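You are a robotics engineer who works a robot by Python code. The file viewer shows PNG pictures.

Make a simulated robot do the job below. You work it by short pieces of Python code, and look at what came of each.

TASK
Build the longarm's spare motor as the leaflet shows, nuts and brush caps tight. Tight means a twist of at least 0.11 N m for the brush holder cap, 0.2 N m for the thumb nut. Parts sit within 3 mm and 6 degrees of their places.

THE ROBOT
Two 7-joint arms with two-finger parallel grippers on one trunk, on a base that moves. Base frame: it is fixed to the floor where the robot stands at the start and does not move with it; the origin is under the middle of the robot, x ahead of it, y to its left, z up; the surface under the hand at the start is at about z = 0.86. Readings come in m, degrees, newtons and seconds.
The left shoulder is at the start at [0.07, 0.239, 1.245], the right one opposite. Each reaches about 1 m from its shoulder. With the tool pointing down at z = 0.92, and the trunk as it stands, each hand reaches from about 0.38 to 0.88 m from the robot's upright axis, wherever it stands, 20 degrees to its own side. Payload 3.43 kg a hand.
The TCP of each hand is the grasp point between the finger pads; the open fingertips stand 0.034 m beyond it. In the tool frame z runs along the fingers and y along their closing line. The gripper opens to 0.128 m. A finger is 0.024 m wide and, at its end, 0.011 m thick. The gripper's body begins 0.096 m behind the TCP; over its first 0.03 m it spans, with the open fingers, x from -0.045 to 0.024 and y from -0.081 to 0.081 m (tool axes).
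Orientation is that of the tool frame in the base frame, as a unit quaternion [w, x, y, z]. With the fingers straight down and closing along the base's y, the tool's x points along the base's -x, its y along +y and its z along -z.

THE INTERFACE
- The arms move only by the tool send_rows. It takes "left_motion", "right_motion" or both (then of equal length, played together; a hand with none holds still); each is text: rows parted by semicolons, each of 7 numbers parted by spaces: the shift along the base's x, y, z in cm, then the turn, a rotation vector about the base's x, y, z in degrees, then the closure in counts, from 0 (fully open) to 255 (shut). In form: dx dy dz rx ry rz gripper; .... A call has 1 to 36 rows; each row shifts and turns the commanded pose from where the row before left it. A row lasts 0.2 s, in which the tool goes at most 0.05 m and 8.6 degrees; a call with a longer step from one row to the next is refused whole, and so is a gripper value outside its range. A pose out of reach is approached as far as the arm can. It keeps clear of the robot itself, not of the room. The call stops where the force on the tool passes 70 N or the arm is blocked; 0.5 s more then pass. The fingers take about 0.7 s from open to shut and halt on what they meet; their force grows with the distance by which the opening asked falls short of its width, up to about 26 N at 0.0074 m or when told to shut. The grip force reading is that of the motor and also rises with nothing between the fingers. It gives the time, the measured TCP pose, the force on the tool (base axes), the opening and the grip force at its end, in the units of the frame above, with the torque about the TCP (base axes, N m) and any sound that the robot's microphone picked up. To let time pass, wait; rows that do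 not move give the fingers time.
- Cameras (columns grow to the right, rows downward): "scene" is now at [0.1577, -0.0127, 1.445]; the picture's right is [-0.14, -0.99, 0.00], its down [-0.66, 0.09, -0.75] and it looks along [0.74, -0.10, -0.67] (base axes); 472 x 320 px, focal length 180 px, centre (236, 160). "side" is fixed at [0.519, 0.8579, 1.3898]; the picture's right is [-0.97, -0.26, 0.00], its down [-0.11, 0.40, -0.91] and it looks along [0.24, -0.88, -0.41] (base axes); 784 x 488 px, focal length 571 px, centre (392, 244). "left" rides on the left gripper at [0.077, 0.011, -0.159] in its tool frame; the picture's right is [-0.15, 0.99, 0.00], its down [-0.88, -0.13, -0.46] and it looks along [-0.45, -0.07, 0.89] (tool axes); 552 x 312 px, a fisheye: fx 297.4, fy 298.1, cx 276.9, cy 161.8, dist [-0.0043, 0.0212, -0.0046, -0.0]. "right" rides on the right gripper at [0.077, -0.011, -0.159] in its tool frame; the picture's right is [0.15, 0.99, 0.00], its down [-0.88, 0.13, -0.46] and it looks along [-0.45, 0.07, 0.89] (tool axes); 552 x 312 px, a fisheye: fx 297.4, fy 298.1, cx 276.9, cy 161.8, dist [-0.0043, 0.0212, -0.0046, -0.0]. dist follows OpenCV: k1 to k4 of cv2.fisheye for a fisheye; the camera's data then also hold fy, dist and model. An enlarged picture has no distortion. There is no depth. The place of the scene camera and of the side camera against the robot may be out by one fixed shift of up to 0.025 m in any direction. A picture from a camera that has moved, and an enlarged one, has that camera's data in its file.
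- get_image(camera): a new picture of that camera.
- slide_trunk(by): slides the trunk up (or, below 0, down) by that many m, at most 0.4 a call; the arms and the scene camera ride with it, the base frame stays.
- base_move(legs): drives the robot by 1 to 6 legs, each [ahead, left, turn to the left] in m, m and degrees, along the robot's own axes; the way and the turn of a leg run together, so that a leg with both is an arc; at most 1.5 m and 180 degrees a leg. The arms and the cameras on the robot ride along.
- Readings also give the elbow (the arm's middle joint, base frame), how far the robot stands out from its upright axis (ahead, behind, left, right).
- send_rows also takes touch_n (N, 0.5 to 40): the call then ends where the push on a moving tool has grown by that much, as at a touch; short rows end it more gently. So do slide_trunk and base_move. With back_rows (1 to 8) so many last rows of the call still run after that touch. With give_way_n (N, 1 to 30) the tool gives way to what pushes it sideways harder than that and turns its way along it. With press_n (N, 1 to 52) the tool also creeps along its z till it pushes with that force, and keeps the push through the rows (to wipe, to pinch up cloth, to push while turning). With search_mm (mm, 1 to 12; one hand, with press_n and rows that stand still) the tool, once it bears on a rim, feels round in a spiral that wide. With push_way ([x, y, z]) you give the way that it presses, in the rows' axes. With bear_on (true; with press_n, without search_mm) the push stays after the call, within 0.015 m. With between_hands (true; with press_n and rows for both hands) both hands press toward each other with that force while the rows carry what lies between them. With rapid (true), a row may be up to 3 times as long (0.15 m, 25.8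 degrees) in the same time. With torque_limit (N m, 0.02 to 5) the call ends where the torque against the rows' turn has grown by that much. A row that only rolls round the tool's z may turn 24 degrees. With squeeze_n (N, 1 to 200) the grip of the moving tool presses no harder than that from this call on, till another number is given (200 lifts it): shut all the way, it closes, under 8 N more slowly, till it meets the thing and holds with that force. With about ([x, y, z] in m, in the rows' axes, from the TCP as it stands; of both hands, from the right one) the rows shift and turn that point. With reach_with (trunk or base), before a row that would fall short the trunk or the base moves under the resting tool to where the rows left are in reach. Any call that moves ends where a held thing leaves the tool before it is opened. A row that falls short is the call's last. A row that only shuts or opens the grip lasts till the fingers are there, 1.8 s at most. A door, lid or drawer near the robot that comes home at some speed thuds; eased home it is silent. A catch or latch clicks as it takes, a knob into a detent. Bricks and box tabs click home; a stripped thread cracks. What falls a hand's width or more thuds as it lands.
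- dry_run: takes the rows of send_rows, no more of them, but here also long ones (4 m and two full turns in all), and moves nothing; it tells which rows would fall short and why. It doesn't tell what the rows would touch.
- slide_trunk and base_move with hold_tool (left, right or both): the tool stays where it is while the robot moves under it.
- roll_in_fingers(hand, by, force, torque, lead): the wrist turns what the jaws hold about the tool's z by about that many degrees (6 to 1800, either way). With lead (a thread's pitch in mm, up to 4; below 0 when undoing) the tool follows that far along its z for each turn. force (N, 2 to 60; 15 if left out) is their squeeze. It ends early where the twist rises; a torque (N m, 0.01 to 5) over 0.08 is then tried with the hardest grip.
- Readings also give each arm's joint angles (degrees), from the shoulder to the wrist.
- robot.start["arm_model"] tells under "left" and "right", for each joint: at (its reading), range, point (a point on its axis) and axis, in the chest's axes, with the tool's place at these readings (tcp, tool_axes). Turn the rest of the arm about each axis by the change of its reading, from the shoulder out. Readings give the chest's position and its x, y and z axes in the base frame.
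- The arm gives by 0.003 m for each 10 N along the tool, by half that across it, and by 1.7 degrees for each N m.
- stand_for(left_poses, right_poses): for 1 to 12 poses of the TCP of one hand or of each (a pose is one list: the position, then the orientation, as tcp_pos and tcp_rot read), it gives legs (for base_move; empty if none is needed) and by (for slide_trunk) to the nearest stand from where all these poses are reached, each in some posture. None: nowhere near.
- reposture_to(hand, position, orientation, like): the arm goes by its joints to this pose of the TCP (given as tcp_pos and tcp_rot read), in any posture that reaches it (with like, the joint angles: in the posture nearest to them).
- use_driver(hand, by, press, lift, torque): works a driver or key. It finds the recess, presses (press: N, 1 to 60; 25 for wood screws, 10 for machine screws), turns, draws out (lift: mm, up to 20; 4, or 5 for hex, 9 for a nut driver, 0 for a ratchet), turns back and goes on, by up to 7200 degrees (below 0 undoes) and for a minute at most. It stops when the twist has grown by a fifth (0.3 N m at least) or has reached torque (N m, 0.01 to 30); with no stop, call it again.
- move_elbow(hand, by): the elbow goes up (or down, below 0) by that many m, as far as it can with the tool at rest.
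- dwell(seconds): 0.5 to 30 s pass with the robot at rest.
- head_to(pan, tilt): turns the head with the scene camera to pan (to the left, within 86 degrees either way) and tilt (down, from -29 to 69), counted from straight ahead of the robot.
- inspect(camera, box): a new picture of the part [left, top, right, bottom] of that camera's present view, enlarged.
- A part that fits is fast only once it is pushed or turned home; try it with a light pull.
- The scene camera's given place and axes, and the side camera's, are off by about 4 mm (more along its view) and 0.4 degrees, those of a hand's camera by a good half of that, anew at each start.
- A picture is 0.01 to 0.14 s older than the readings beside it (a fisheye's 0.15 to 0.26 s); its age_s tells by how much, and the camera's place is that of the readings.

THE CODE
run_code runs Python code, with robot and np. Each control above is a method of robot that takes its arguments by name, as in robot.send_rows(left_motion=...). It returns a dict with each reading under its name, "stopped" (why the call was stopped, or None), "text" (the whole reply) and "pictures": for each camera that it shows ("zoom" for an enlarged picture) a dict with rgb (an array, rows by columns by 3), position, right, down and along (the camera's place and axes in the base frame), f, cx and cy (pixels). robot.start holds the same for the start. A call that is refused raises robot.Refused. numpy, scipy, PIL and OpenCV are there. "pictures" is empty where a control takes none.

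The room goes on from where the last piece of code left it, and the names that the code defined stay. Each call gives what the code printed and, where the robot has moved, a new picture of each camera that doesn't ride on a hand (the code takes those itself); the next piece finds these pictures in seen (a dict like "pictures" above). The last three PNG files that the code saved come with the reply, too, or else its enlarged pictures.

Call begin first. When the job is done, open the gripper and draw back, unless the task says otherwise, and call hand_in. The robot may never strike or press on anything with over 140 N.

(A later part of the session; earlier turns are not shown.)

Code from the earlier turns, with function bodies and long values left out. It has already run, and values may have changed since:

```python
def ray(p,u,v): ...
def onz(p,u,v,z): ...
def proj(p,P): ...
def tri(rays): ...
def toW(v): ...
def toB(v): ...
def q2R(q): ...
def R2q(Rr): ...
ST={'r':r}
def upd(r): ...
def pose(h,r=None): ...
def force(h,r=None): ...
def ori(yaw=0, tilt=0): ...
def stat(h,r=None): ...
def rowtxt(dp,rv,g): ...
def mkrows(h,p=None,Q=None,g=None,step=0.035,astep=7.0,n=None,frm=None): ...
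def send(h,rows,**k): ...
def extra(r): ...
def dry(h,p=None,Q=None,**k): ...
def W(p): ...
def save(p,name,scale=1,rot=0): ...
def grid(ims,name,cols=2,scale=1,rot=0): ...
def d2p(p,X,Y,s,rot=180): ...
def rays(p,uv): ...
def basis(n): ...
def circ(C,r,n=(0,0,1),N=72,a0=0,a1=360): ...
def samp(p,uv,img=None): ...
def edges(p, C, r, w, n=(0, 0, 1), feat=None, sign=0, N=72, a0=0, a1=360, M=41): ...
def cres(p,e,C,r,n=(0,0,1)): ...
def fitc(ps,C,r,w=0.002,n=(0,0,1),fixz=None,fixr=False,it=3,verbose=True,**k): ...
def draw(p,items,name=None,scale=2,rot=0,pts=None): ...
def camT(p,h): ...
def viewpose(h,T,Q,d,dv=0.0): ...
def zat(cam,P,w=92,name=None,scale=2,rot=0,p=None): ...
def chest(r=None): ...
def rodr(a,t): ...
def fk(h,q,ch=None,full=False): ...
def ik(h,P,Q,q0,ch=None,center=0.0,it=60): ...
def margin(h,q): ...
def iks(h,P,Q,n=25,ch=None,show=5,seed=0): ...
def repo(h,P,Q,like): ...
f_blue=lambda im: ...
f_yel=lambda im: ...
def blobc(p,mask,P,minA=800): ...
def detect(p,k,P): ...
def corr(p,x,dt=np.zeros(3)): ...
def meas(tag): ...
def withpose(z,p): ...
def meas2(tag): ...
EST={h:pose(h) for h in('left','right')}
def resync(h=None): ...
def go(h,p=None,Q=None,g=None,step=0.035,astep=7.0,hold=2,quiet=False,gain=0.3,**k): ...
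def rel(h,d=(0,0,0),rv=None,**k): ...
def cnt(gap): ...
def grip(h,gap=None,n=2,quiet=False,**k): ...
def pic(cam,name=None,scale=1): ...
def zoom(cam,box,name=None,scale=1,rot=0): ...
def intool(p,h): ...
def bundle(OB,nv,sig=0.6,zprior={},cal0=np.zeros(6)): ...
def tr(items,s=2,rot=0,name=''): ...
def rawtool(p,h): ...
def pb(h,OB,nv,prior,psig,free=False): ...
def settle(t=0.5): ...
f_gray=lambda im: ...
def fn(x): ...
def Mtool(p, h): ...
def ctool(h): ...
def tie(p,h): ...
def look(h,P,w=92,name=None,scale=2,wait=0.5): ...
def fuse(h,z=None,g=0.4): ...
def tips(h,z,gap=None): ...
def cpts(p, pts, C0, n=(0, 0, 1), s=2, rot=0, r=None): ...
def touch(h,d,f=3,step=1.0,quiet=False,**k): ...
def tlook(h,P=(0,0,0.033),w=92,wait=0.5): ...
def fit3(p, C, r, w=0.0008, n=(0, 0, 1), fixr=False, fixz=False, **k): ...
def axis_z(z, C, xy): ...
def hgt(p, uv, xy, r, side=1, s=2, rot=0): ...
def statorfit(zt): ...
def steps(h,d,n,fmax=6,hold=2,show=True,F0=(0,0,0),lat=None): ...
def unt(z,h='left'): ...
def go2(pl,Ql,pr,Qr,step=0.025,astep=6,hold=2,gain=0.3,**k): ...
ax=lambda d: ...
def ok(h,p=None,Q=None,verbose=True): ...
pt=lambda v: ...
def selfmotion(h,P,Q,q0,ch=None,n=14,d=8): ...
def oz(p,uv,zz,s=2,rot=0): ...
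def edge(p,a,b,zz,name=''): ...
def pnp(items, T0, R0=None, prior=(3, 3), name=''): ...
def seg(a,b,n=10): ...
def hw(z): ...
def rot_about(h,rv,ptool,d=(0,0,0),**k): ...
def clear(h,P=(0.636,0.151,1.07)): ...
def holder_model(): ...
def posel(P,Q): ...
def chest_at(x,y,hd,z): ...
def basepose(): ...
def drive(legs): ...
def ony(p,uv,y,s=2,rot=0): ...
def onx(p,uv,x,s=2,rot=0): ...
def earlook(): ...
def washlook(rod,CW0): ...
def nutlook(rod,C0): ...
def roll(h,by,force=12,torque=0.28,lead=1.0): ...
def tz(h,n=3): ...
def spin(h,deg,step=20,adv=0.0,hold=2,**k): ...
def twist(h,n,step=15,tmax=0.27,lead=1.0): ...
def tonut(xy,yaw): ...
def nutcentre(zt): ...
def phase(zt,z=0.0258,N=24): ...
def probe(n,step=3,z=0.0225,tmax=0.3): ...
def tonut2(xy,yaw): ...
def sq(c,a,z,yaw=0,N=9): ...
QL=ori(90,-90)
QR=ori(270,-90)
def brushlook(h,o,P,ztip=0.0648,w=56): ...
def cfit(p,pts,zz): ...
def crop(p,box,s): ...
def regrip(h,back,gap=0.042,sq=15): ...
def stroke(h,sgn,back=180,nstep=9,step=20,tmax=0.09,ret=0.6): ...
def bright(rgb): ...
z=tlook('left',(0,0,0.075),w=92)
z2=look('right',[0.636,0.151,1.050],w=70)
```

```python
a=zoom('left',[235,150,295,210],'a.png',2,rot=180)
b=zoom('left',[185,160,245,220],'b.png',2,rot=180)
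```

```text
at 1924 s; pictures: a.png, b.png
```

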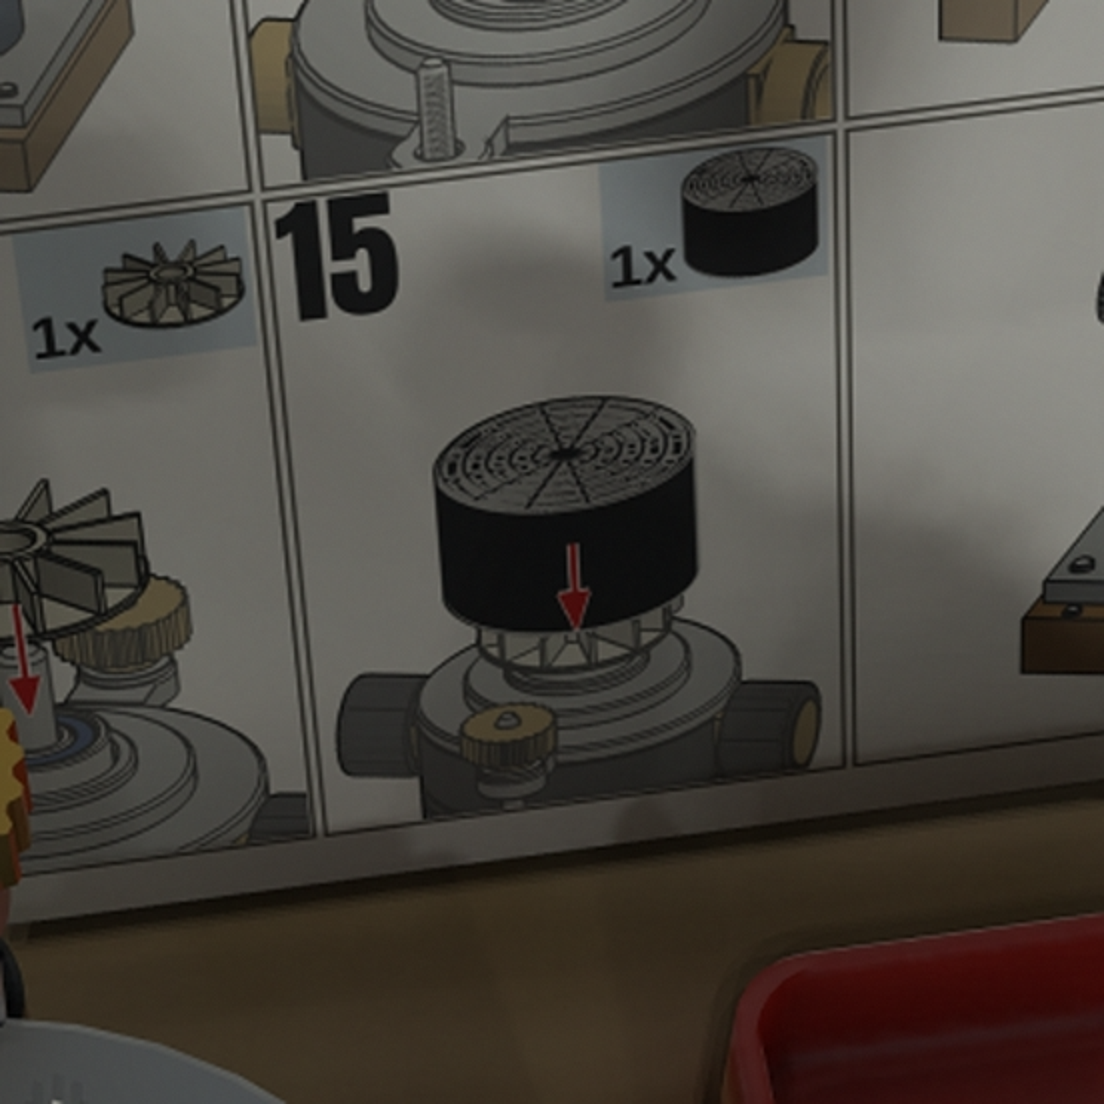

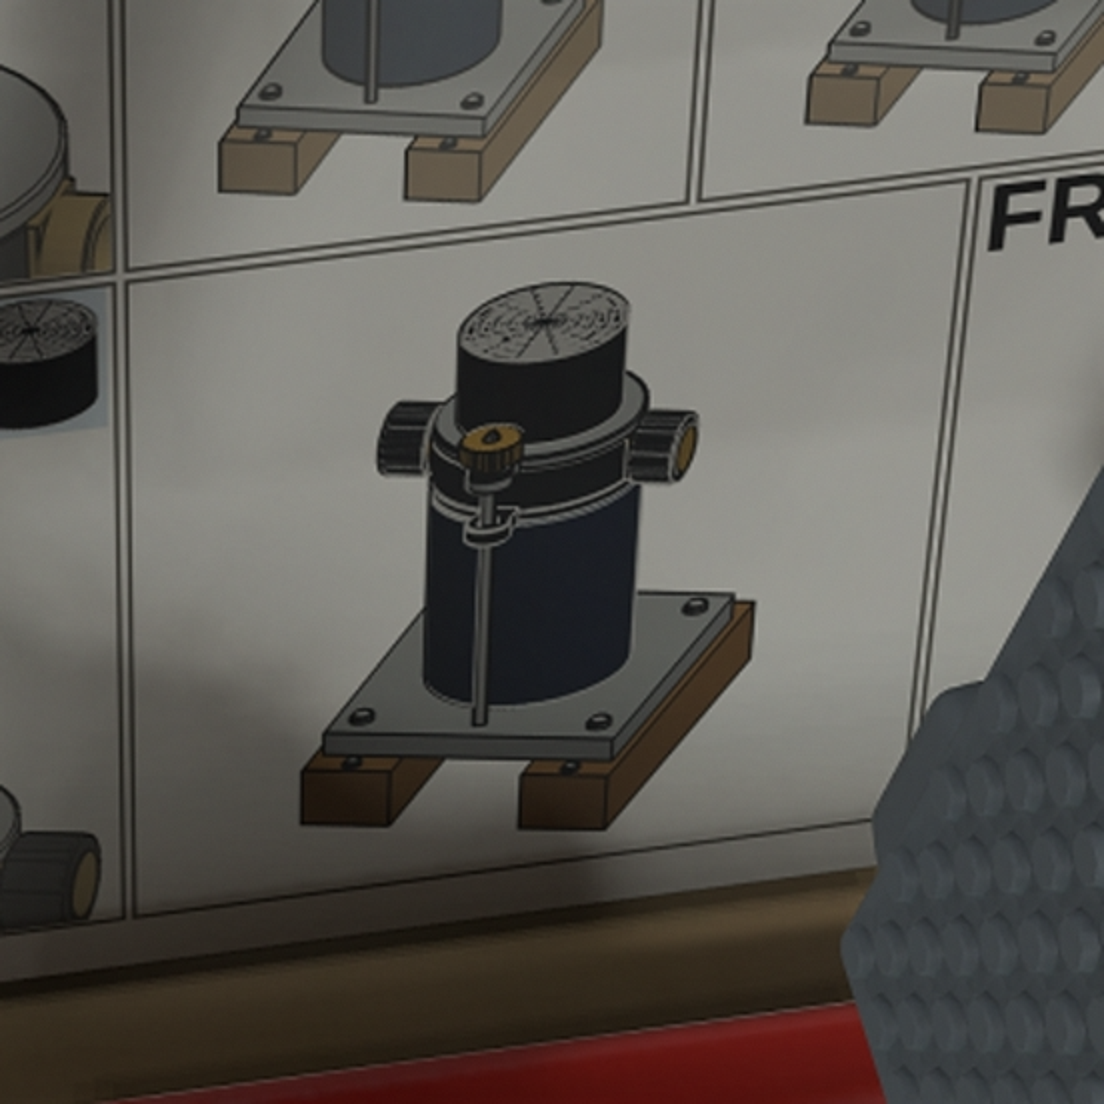

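```python
path=[([0.636,-0.058,1.06],ori(270,-80)),([0.63,-0.11,1.10],ori(270,-50)),([0.62,-0.13,1.14],ori(265,-20)),([0.68,-0.22,1.15],ori(225,0)),([0.76,-0.262,1.10],ori(180,0)),([0.771,-0.260,1.02],ori(180,0))]
for P,Q in path:
    if not ok('right',P,Q): print('not ok',P); break
    go('right',P,Q,g=cnt(0.095),quiet=True)
stat('right');print(ST['r']['right_joint angles'],ST['r']['right_elbow'])
zc1=look('right',[0.771,-0.257,0.89],w=110)
save(zc1,'z.png',2)
p=pic('right','r.png',2)
```

```text
right p=[ 0.7706 -0.2598  1.0194] z=[-0.002 -0.    -1.   ] y=[ 0.007 -1.     0.   ] F=[ 0.3 -0.2 -0.2] T=[ 0.02 -0.02  0.01] gap=0.0945 gf=0.1 stop=None
[70.6, 45.6, -83.5, 64.7, -99.3, 77.4, 18.6] [0.303, -0.4663, 1.3397]
at 1934 s; pictures: scene, side, z.png, r.png
```

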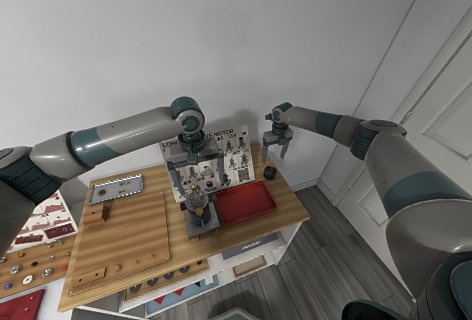

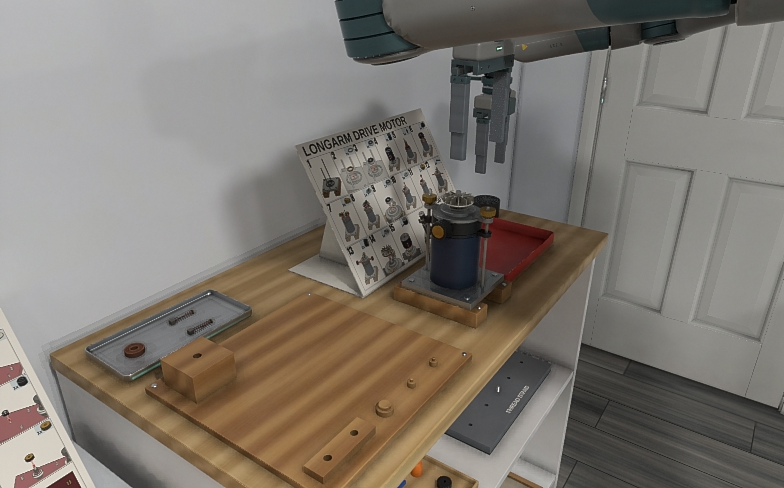

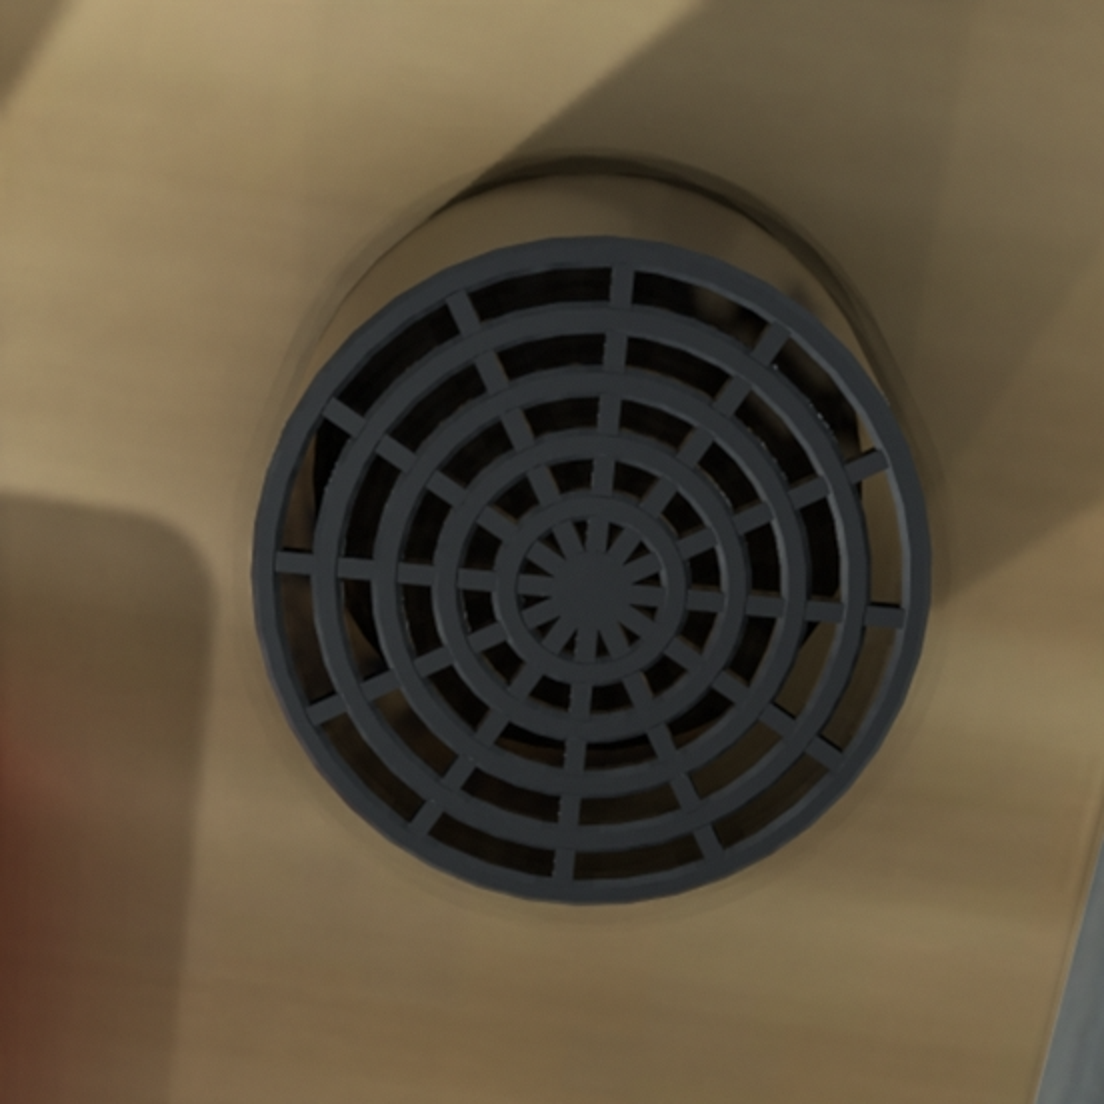

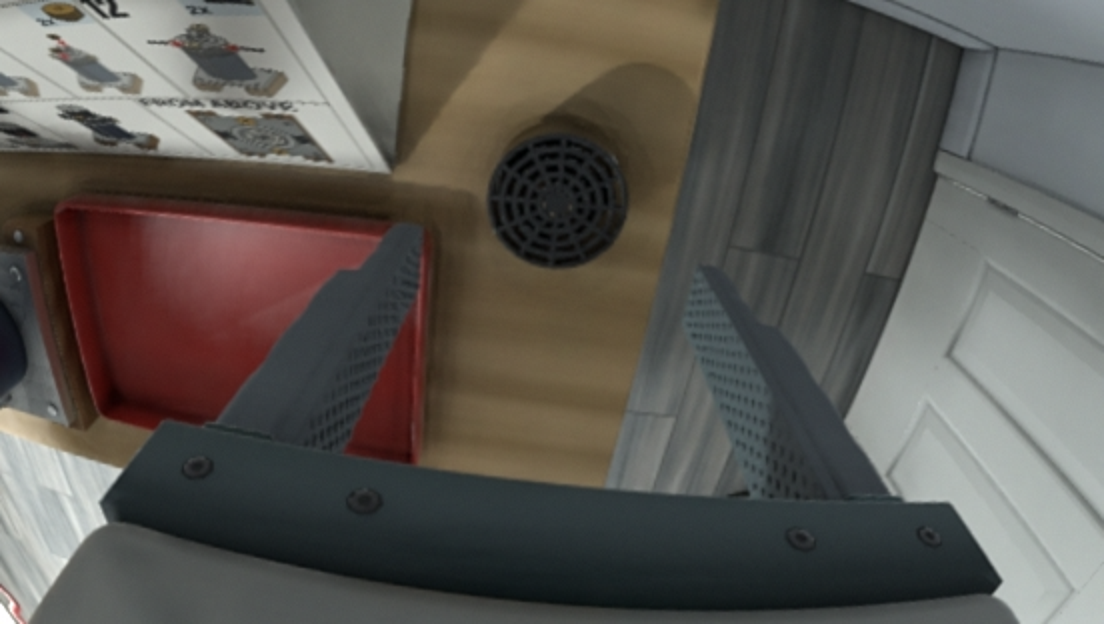

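```python
top=[(251,575),(275,450),(350,330),(470,258),(600,236),(730,262),(840,345),(912,465),(931,580),(900,705),(820,815),(700,885),(580,903),(450,875),(340,795),(272,690)]
for zz in (0.895,0.90,0.905): print(zz,cfit(zc1,top,zz))
print('bottom',cfit(zc1,[(305,362),(360,277),(435,215),(510,182),(590,172),(680,187),(770,235),(840,310),(880,380)],0.860))
a=oz(zc1,(275,562),0.90);b=oz(zc1,(905,616),0.90); print(np.degrees(np.arctan2(*(b-a)[[1,0]])))
a=oz(zc1,(623,265),0.90);b=oz(zc1,(563,880),0.90); print(np.degrees(np.arctan2(*(a-b)[[1,0]])))
zl=zoom('right',[85,35,175,95],'b.png',2)
go('right',[0.771,-0.262,0.955],ori(180,0),step=0.015)
zc2=look('right',[0.771,-0.262,0.89],w=120)
save(zc2,'z.png',2)
```

```text
0.895 (array([ 0.7721, -0.2607]), np.float64(0.0698))
0.9 (array([ 0.7734, -0.2604]), np.float64(0.0685))
0.905 (array([ 0.7748, -0.2602]), np.float64(0.0673))
bottom (array([ 0.7731, -0.2606]), np.float64(0.0696))
-86.13110276398288
3.6049435033204285
  >> right joints allow a turn about the tool's z of: [160.0, -180.0]
right p=[ 0.7721 -0.2612  0.9542] z=[-0.002  0.002 -1.   ] y=[-0.001 -1.    -0.002] F=[ 0.4  0.3 -0.5] T=[ 0.03 -0.02  0.03] gap=0.0945 gf=0.0 stop=None
     err [ 1.1  0.8 -0.8] [ 0.09  0.13 -0.04]
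at 1936 s; pictures: scene, side, b.png, z.png
```

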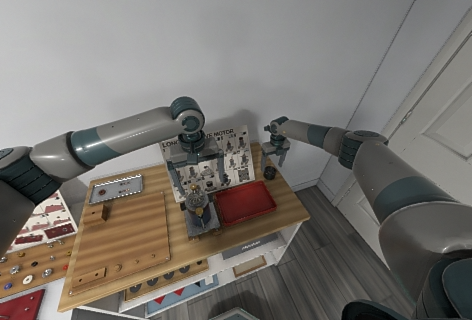

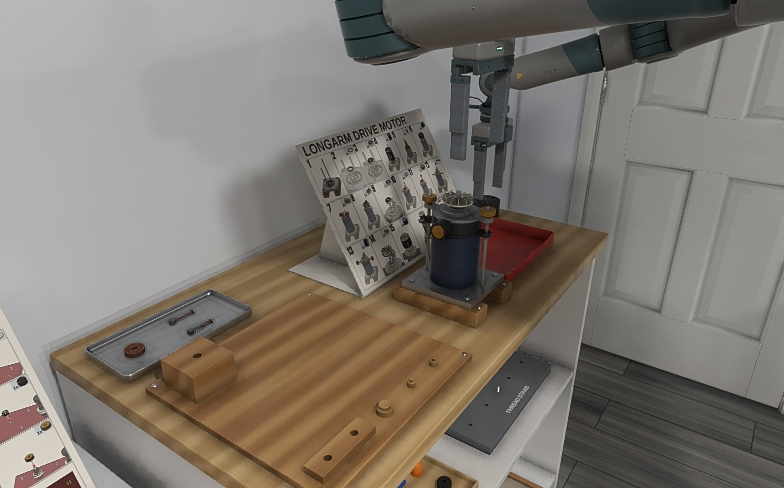

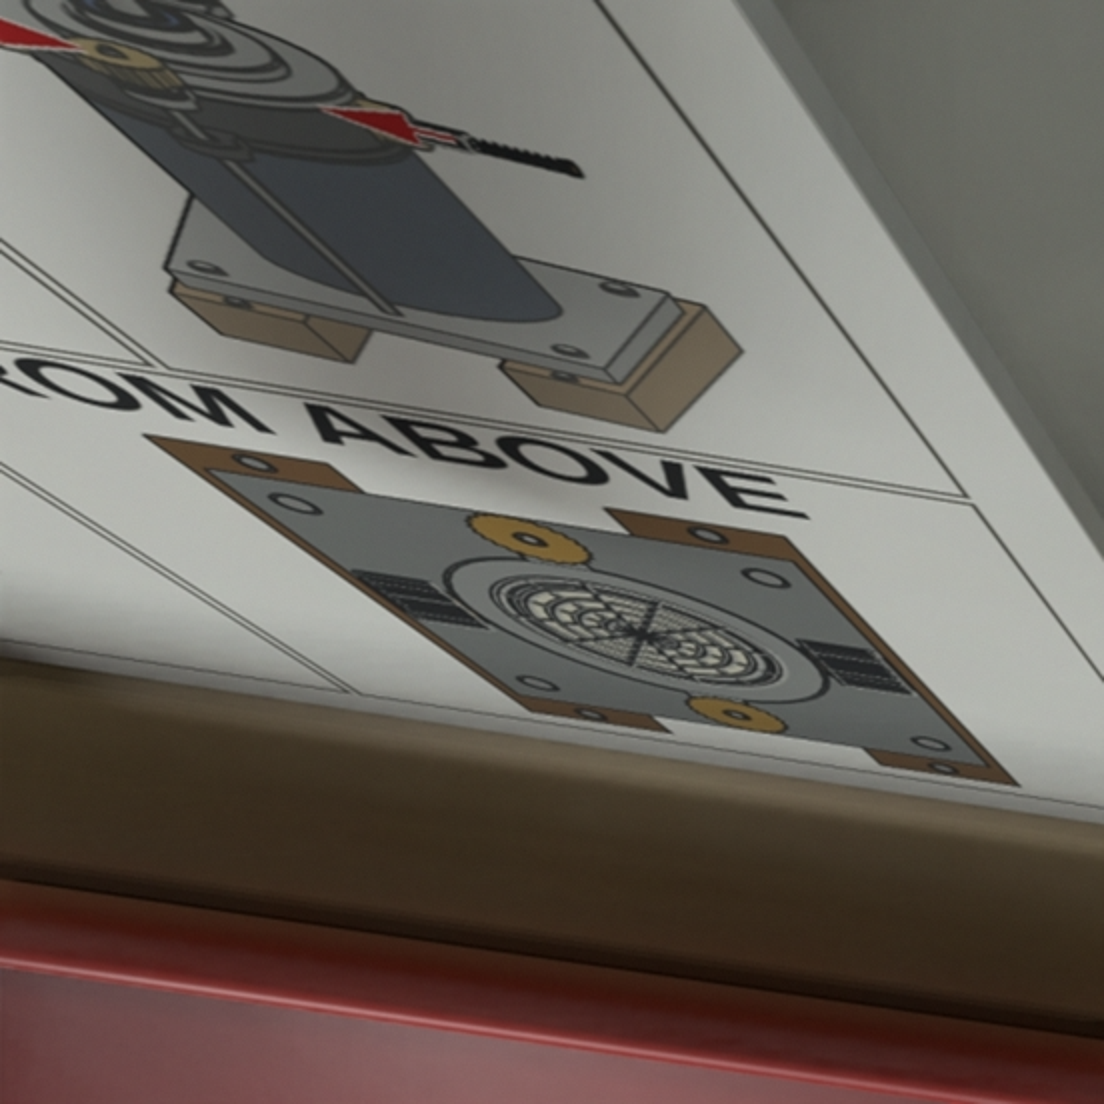

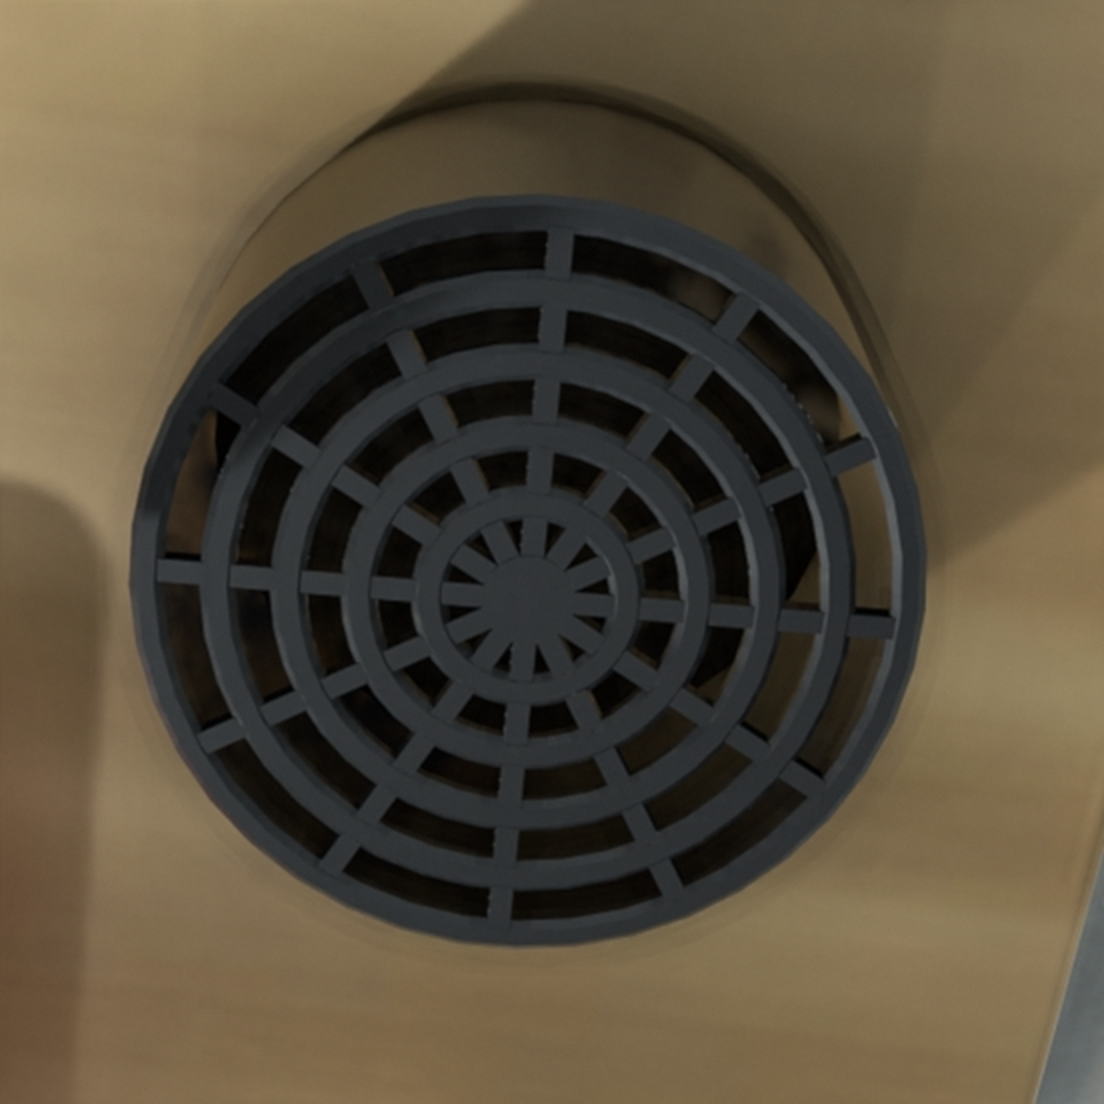

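```python
top=[(130,575),(160,430),(250,302),(390,217),(530,195),(680,222),(810,305),(898,425),(926,590),(895,730),(805,843),(665,922),(520,946),(380,915),(250,835),(160,715)]
for zz in (0.897,0.899,0.901): print(zz,cfit(zc2,top,zz))
print('bottom',cfit(zc2,[(195,345),(250,238),(335,157),(430,112),(530,98),(650,118),(750,170),(825,260),(870,360)],0.860))
go('right',[0.7732,-0.2605,0.925],ori(183.7,0),step=0.01)
z=tlook('right',(0,0,0.03),w=140)
C,r_,_=fitc([z],[0,0,0.026],0.0345,w=0.003,fixr=True,feat=f_blue,sign=-1)
draw(z,[circ([0,0,0.026],0.0345),circ(C,r_)],'z.png')
```

```text
0.897 (array([ 0.7708, -0.2603]), np.float64(0.0697))
0.899 (array([ 0.7715, -0.2602]), np.float64(0.0691))
0.901 (array([ 0.7723, -0.2601]), np.float64(0.0684))
bottom (array([ 0.7721, -0.2602]), np.float64(0.0696))
  >> right joints allow a turn about the tool's z of: [160.0, -180.0]
right p=[ 0.774  -0.2611  0.9234] z=[-0.002  0.002 -1.   ] y=[ 0.064 -0.998 -0.002] F=[-0.2 -0.3  0. ] T=[ 0.02  0.03 -0.01] gap=0.0945 gf=0.1 stop=None
     err [ 0.8 -0.6 -1.6] [ 0.09  0.14 -0.03]
circle [-0.0023  0.0002  0.0252] dia 69.0 mad 0.043 n 76
at 1938 s; pictures: scene, side, z.png
```

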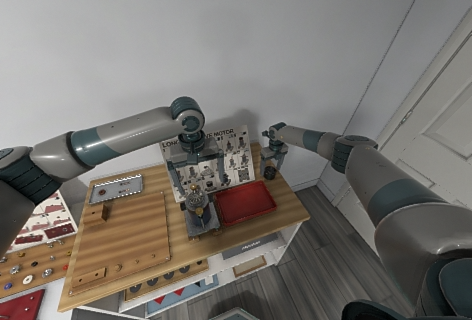

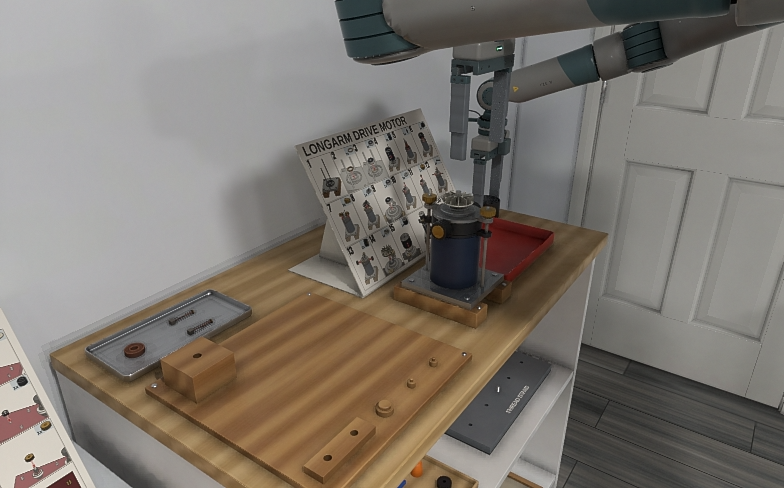

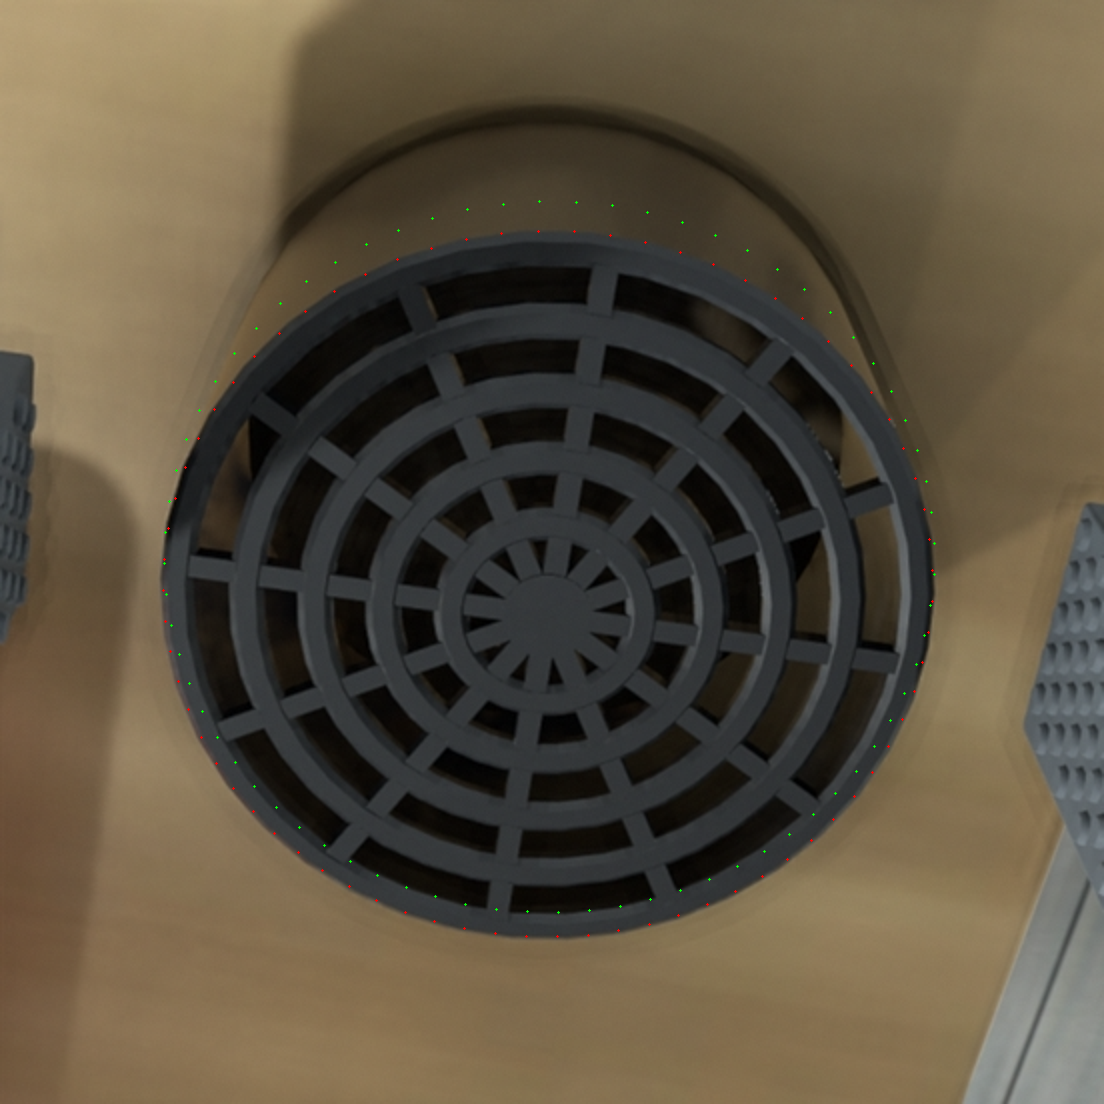

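```python
rel('right',[-2.3,-0.3,-15],step=0.006,gain=0)
z=tlook('right',(0,0,0.02),w=140)
C,r_,_=fitc([z],[0,0,0.0102],0.0345,w=0.003,fixr=True,feat=f_blue,sign=-1)
if abs(C[0])>0.0005 or abs(C[1])>0.0005:
    rel('right',[C[0]*1000,-C[1]*1000,0],gain=0,quiet=True)
grip('right',None,n=7,squeeze_n=15)
steps('right',[0,0,4],2,fmax=4)
rel('right',[0,0,40],step=0.01,gain=0)
z=tlook('right',(0,0,0.02),w=140)
C,r_,_=fitc([z],[0,0,0.0102],0.0345,w=0.003,fixr=True,feat=f_blue,sign=-1)
COVT=C
draw(z,[circ(C+np.array([0,0,0.0395]),0.0345),circ(C,r_)],'z.png')
```

```text
>> right joints allow a turn about the tool's z of: [160.0, -180.0]
right p=[ 0.7723 -0.2605  0.9089] z=[-0.002  0.002 -1.   ] y=[ 0.064 -0.998 -0.002] F=[ 0.1 -0.1 -0.3] T=[-0.02  0.02 -0.02] gap=0.0945 gf=0.1 stop=None
     err [ 1.1  0.5 -0.6] [ 0.06  0.09 -0.02]
circle [ 0.0012 -0.0002  0.0108] dia 69.0 mad 0.037 n 76
  >> right joints allow a turn about the tool's z of: [160.0, -180.0]
right p=[ 0.7719 -0.2615  0.9105] z=[-0.001  0.006 -1.   ] y=[ 0.062 -0.998 -0.006] F=[-0.1 -0.   0.1] T=[0.03 0.01 0.01] gap=0.0674 gf=14.9 stop=None
0 cmd [ 772.4 -260.8  913.5] meas [ 771.6 -261.5  913.9] F [-0.2  0.4 -0.3] T [-0.01  0.05  0.03]  
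1 cmd [ 772.4 -260.8  917.5] meas [ 771.3 -260.3  918.5] F [-0.5  0.3 -0.3] T [-0.01 -0.    0.01]  
  >> right joints allow a turn about the tool's z of: [160.0, -180.0]
right p=[ 0.7723 -0.2604  0.9572] z=[-0.001  0.006 -1.   ] y=[ 0.062 -0.998 -0.006] F=[-0.2  0.  -0.2] T=[ 0.01 -0.01  0.02] gap=0.0674 gf=15.2 stop=None
     err [-0.   0.4 -0.3] [ 0.31  0.03 -0.13]
circle [0.0003 0.0002 0.0111] dia 69.0 mad 0.034 n 59
at 1947 s; pictures: scene, side, z.png
```

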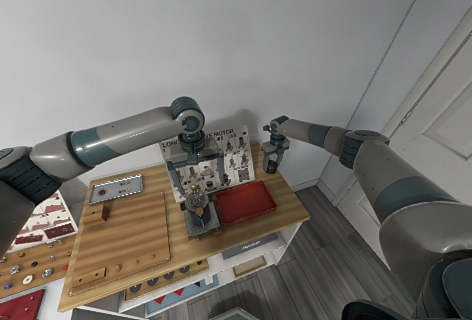

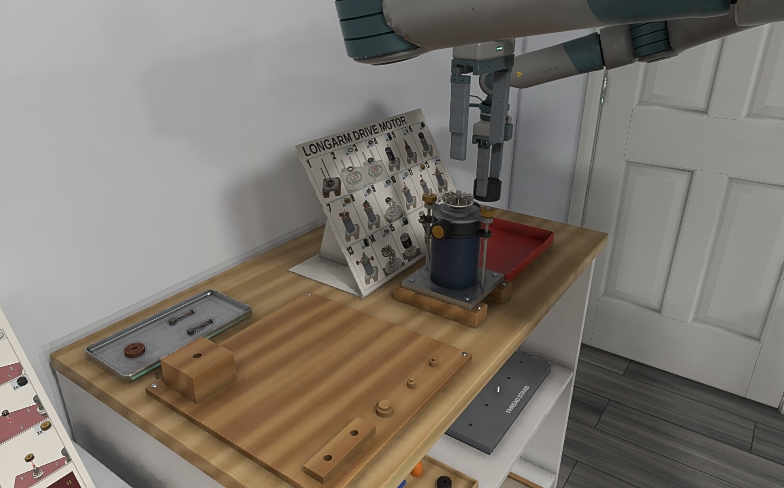

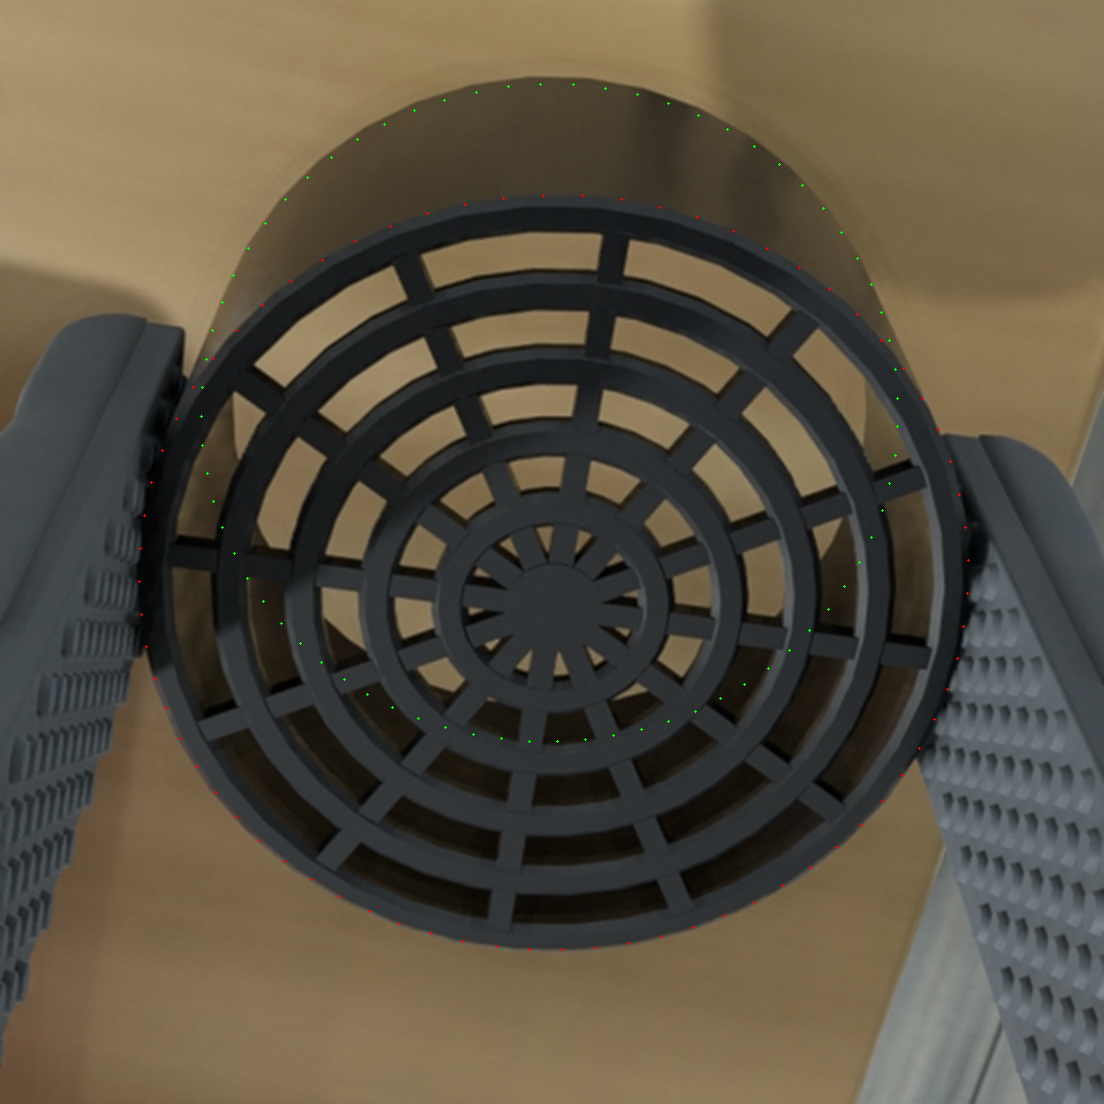

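```python
path=[([0.62,0.30,1.19],ori(0,0)),([0.62,0.47,1.14],ori(45,-15)),([0.63,0.42,1.10],ori(80,-50)),([0.636,0.36,1.05],ori(90,-80)),([0.636,0.31,1.0],QL)]
for P,Q in path:
    if not ok('left',P,Q): print('not ok',P); break
    go('left',P,Q,quiet=True)
stat('left')
path=[([0.76,-0.26,1.10],ori(180,0)),([0.65,-0.18,1.17],ori(180,0)),([0.636,0.151,1.17],ori(180,0))]
for P,Q in path:
    if not ok('right',P,Q): print('not ok',P); break
    go('right',P,Q,quiet=True)
go('right',[0.636,0.151,1.128],ori(180,0),step=0.01)
z=tlook('right',(0,0,0.055),w=150)
z2=look('left',[0.636,0.151,1.06],w=110)
zt=EST['right'][0][2]
draw(z,[circ([0,0,zt-1.032],0.0437,N=120),circ([0,0,zt-1.037],0.030,N=120)],'z.png');save(z2,'z2.png',2)
```

```text
left p=[0.628  0.4189 1.1025] z=[-0.131 -0.755 -0.642] y=[-0.985  0.171 -0.   ] F=[ 0.5 -0.3  0.2] T=[-0.02  0.02  0.01] gap=0.1283 gf=0.1 stop=None
     err [-2.  -1.1  2.5] [-0.05  0.    0.15]
left p=[0.6353 0.3089 1.    ] z=[ 0.003 -1.     0.003] y=[-1.    -0.002  0.   ] F=[ 0.3  0.2 -0.3] T=[0.   0.   0.01] gap=0.1283 gf=0.1 stop=None
  >> right joints allow a turn about the tool's z of: [100.0, -250.0]
right p=[0.6368 0.1495 1.1296] z=[ 0.004 -0.001 -1.   ] y=[-0.001 -1.     0.001] F=[ 0.2  0.6 -0.6] T=[-0.    0.01  0.02] gap=0.0674 gf=15.0 stop=None
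     err [ 0.8 -1.5  1.6] [-0.07 -0.25 -0.04]
at 1967 s; pictures: scene, side, z.png, z2.png
```

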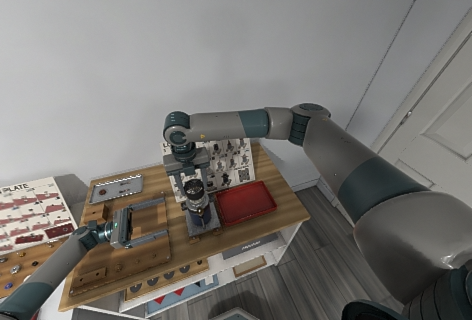

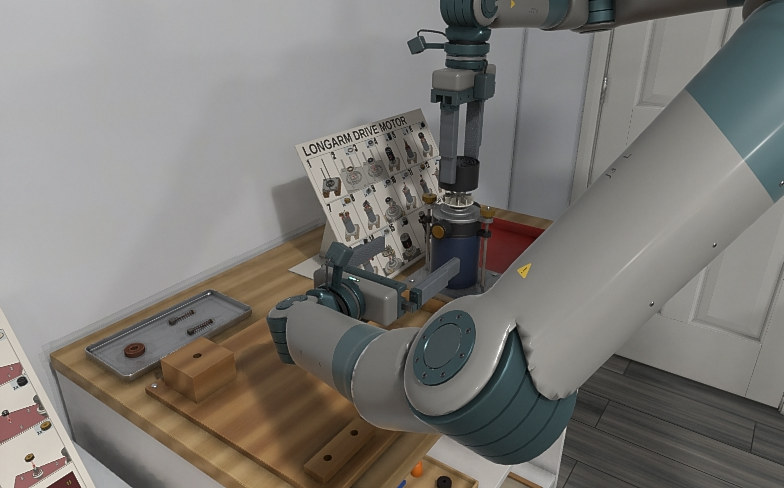

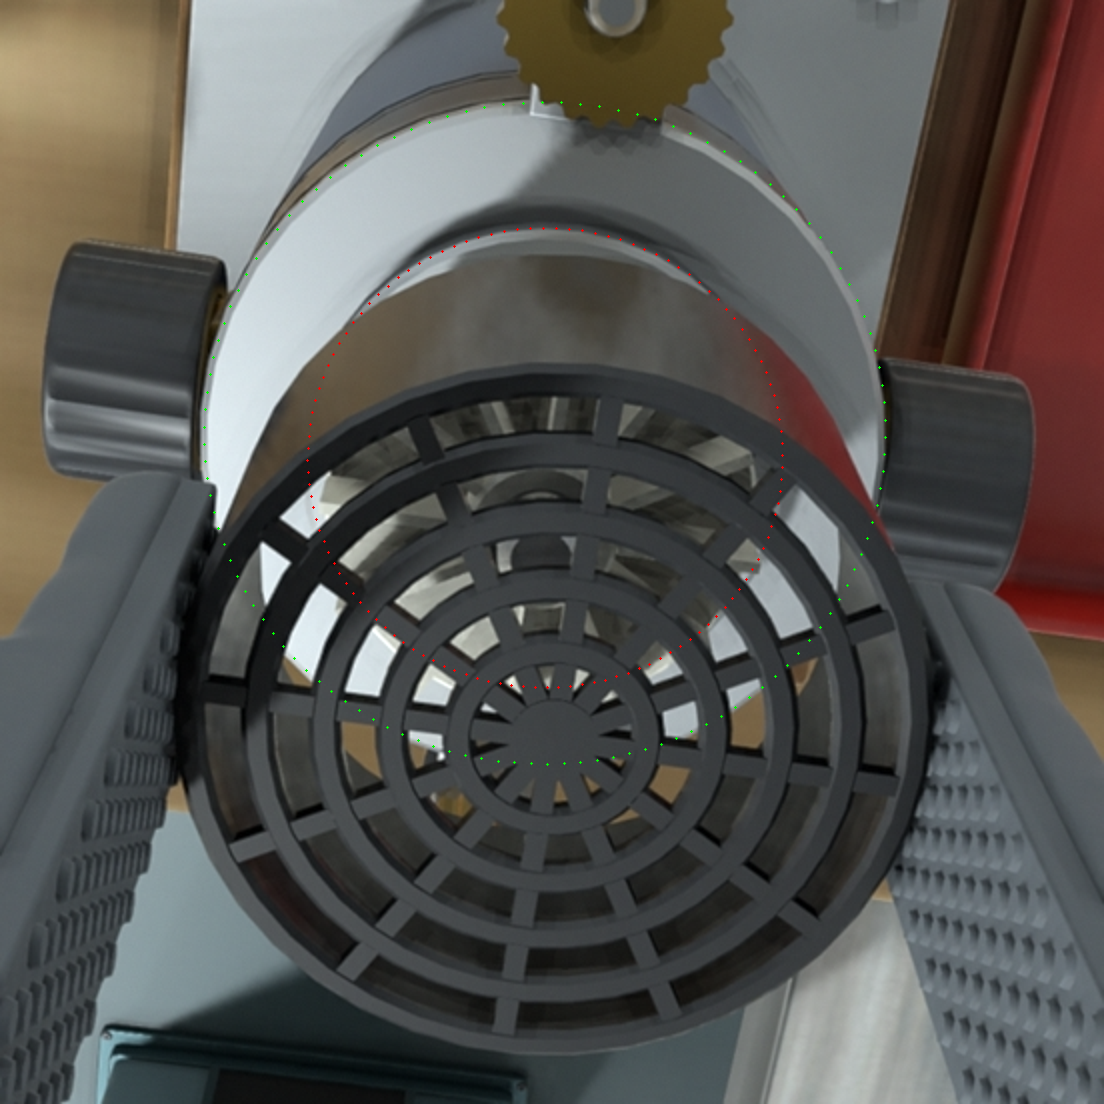

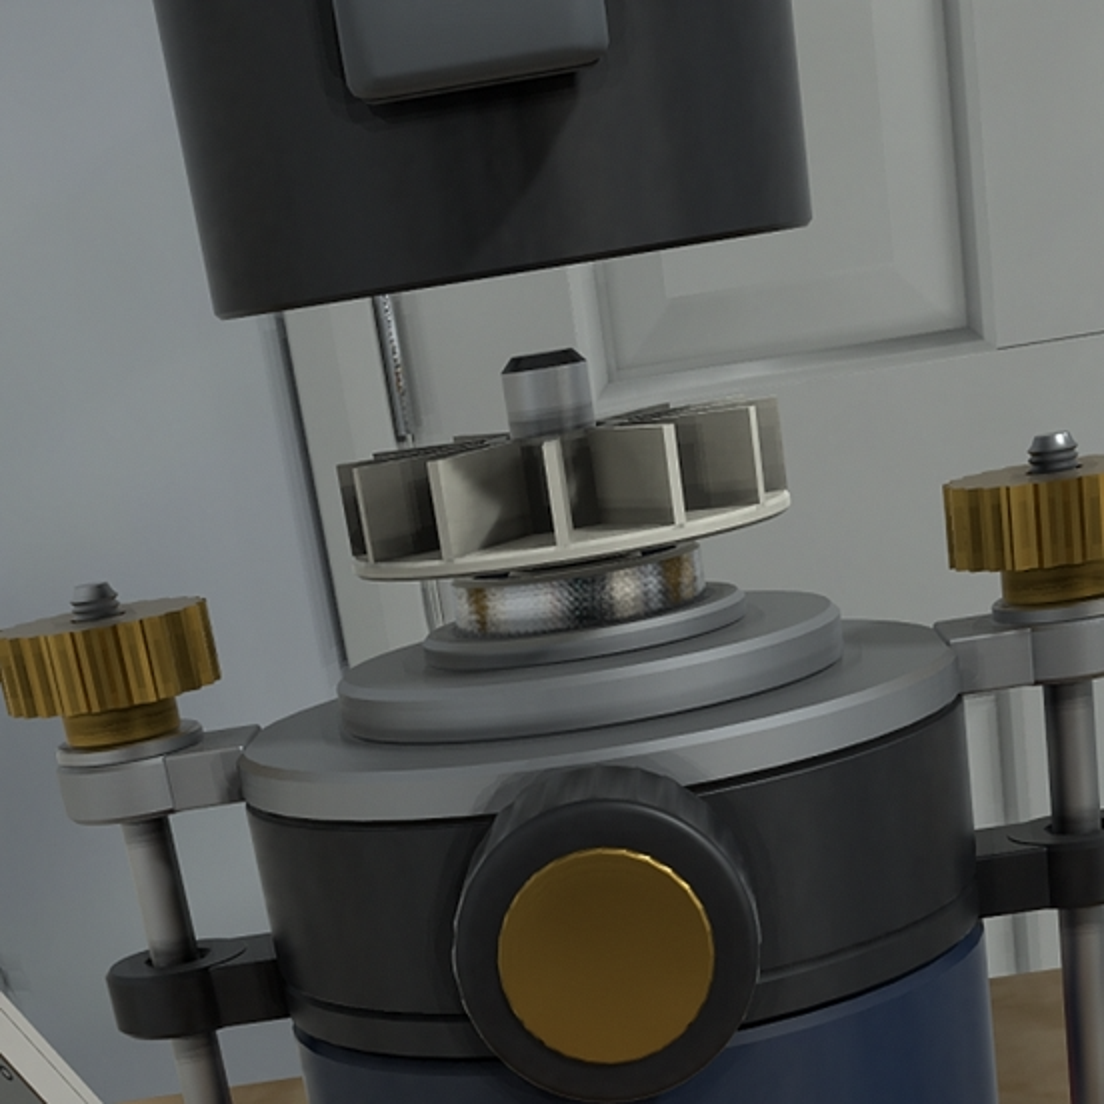

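```python
rel('right',[-1.6,0.4,-12],step=0.004,gain=0)
res=steps('right',[0,0,-4],6,fmax=2.5)
z=tlook('right',(0,0,0.04),w=150)
z2=look('left',[0.636,0.151,1.045],w=100)
zt=EST['right'][0][2]
draw(z,[circ([0,0,zt-1.032],0.0437,N=120)],'z.png');save(z2,'z2.png',2)
```

```text
>> right joints allow a turn about the tool's z of: [100.0, -250.0]
right p=[0.6347 0.1505 1.1184] z=[ 0.004 -0.001 -1.   ] y=[-0.003 -1.     0.001] F=[ 0.2 -0.2 -0.2] T=[ 0.02 -0.02 -0.02] gap=0.0674 gf=15.9 stop=None
     err [ 0.1 -0.5  1.9] [-0.05 -0.17 -0.14]
0 cmd [ 634.6  151.  1112.5] meas [ 635.4  152.  1111.3] F [ 0.   0.5 -0.5] T [ 0.02  0.01 -0.01]  
1 cmd [ 634.6  151.  1108.5] meas [ 635.1  151.9 1107.9] F [-0.1  0.3 -0.5] T [-0.02 -0.02 -0.01]  
2 cmd [ 634.6  151.  1104.5] meas [ 636.6  151.1 1104.4] F [ 0.   0.4 -0.9] T [-0.01  0.02  0.  ]  
3 cmd [ 634.6  151.  1100.5] meas [ 636.2  151.6 1101.4] F [ 0.3  0.2 -0.2] T [-0.   -0.02  0.01]  
4 cmd [ 634.6  151.  1096.5] meas [ 635.6  150.4 1096.3] F [0.2 0.3 0. ] T [-0.02  0.05  0.01]  
5 cmd [ 634.6  151.  1092.5] meas [ 634.4  151.2 1092.9] F [ 0.2 -0.  -0.3] T [0.02 0.02 0.03]
at 1973 s; pictures: scene, side, z.png, z2.png
```

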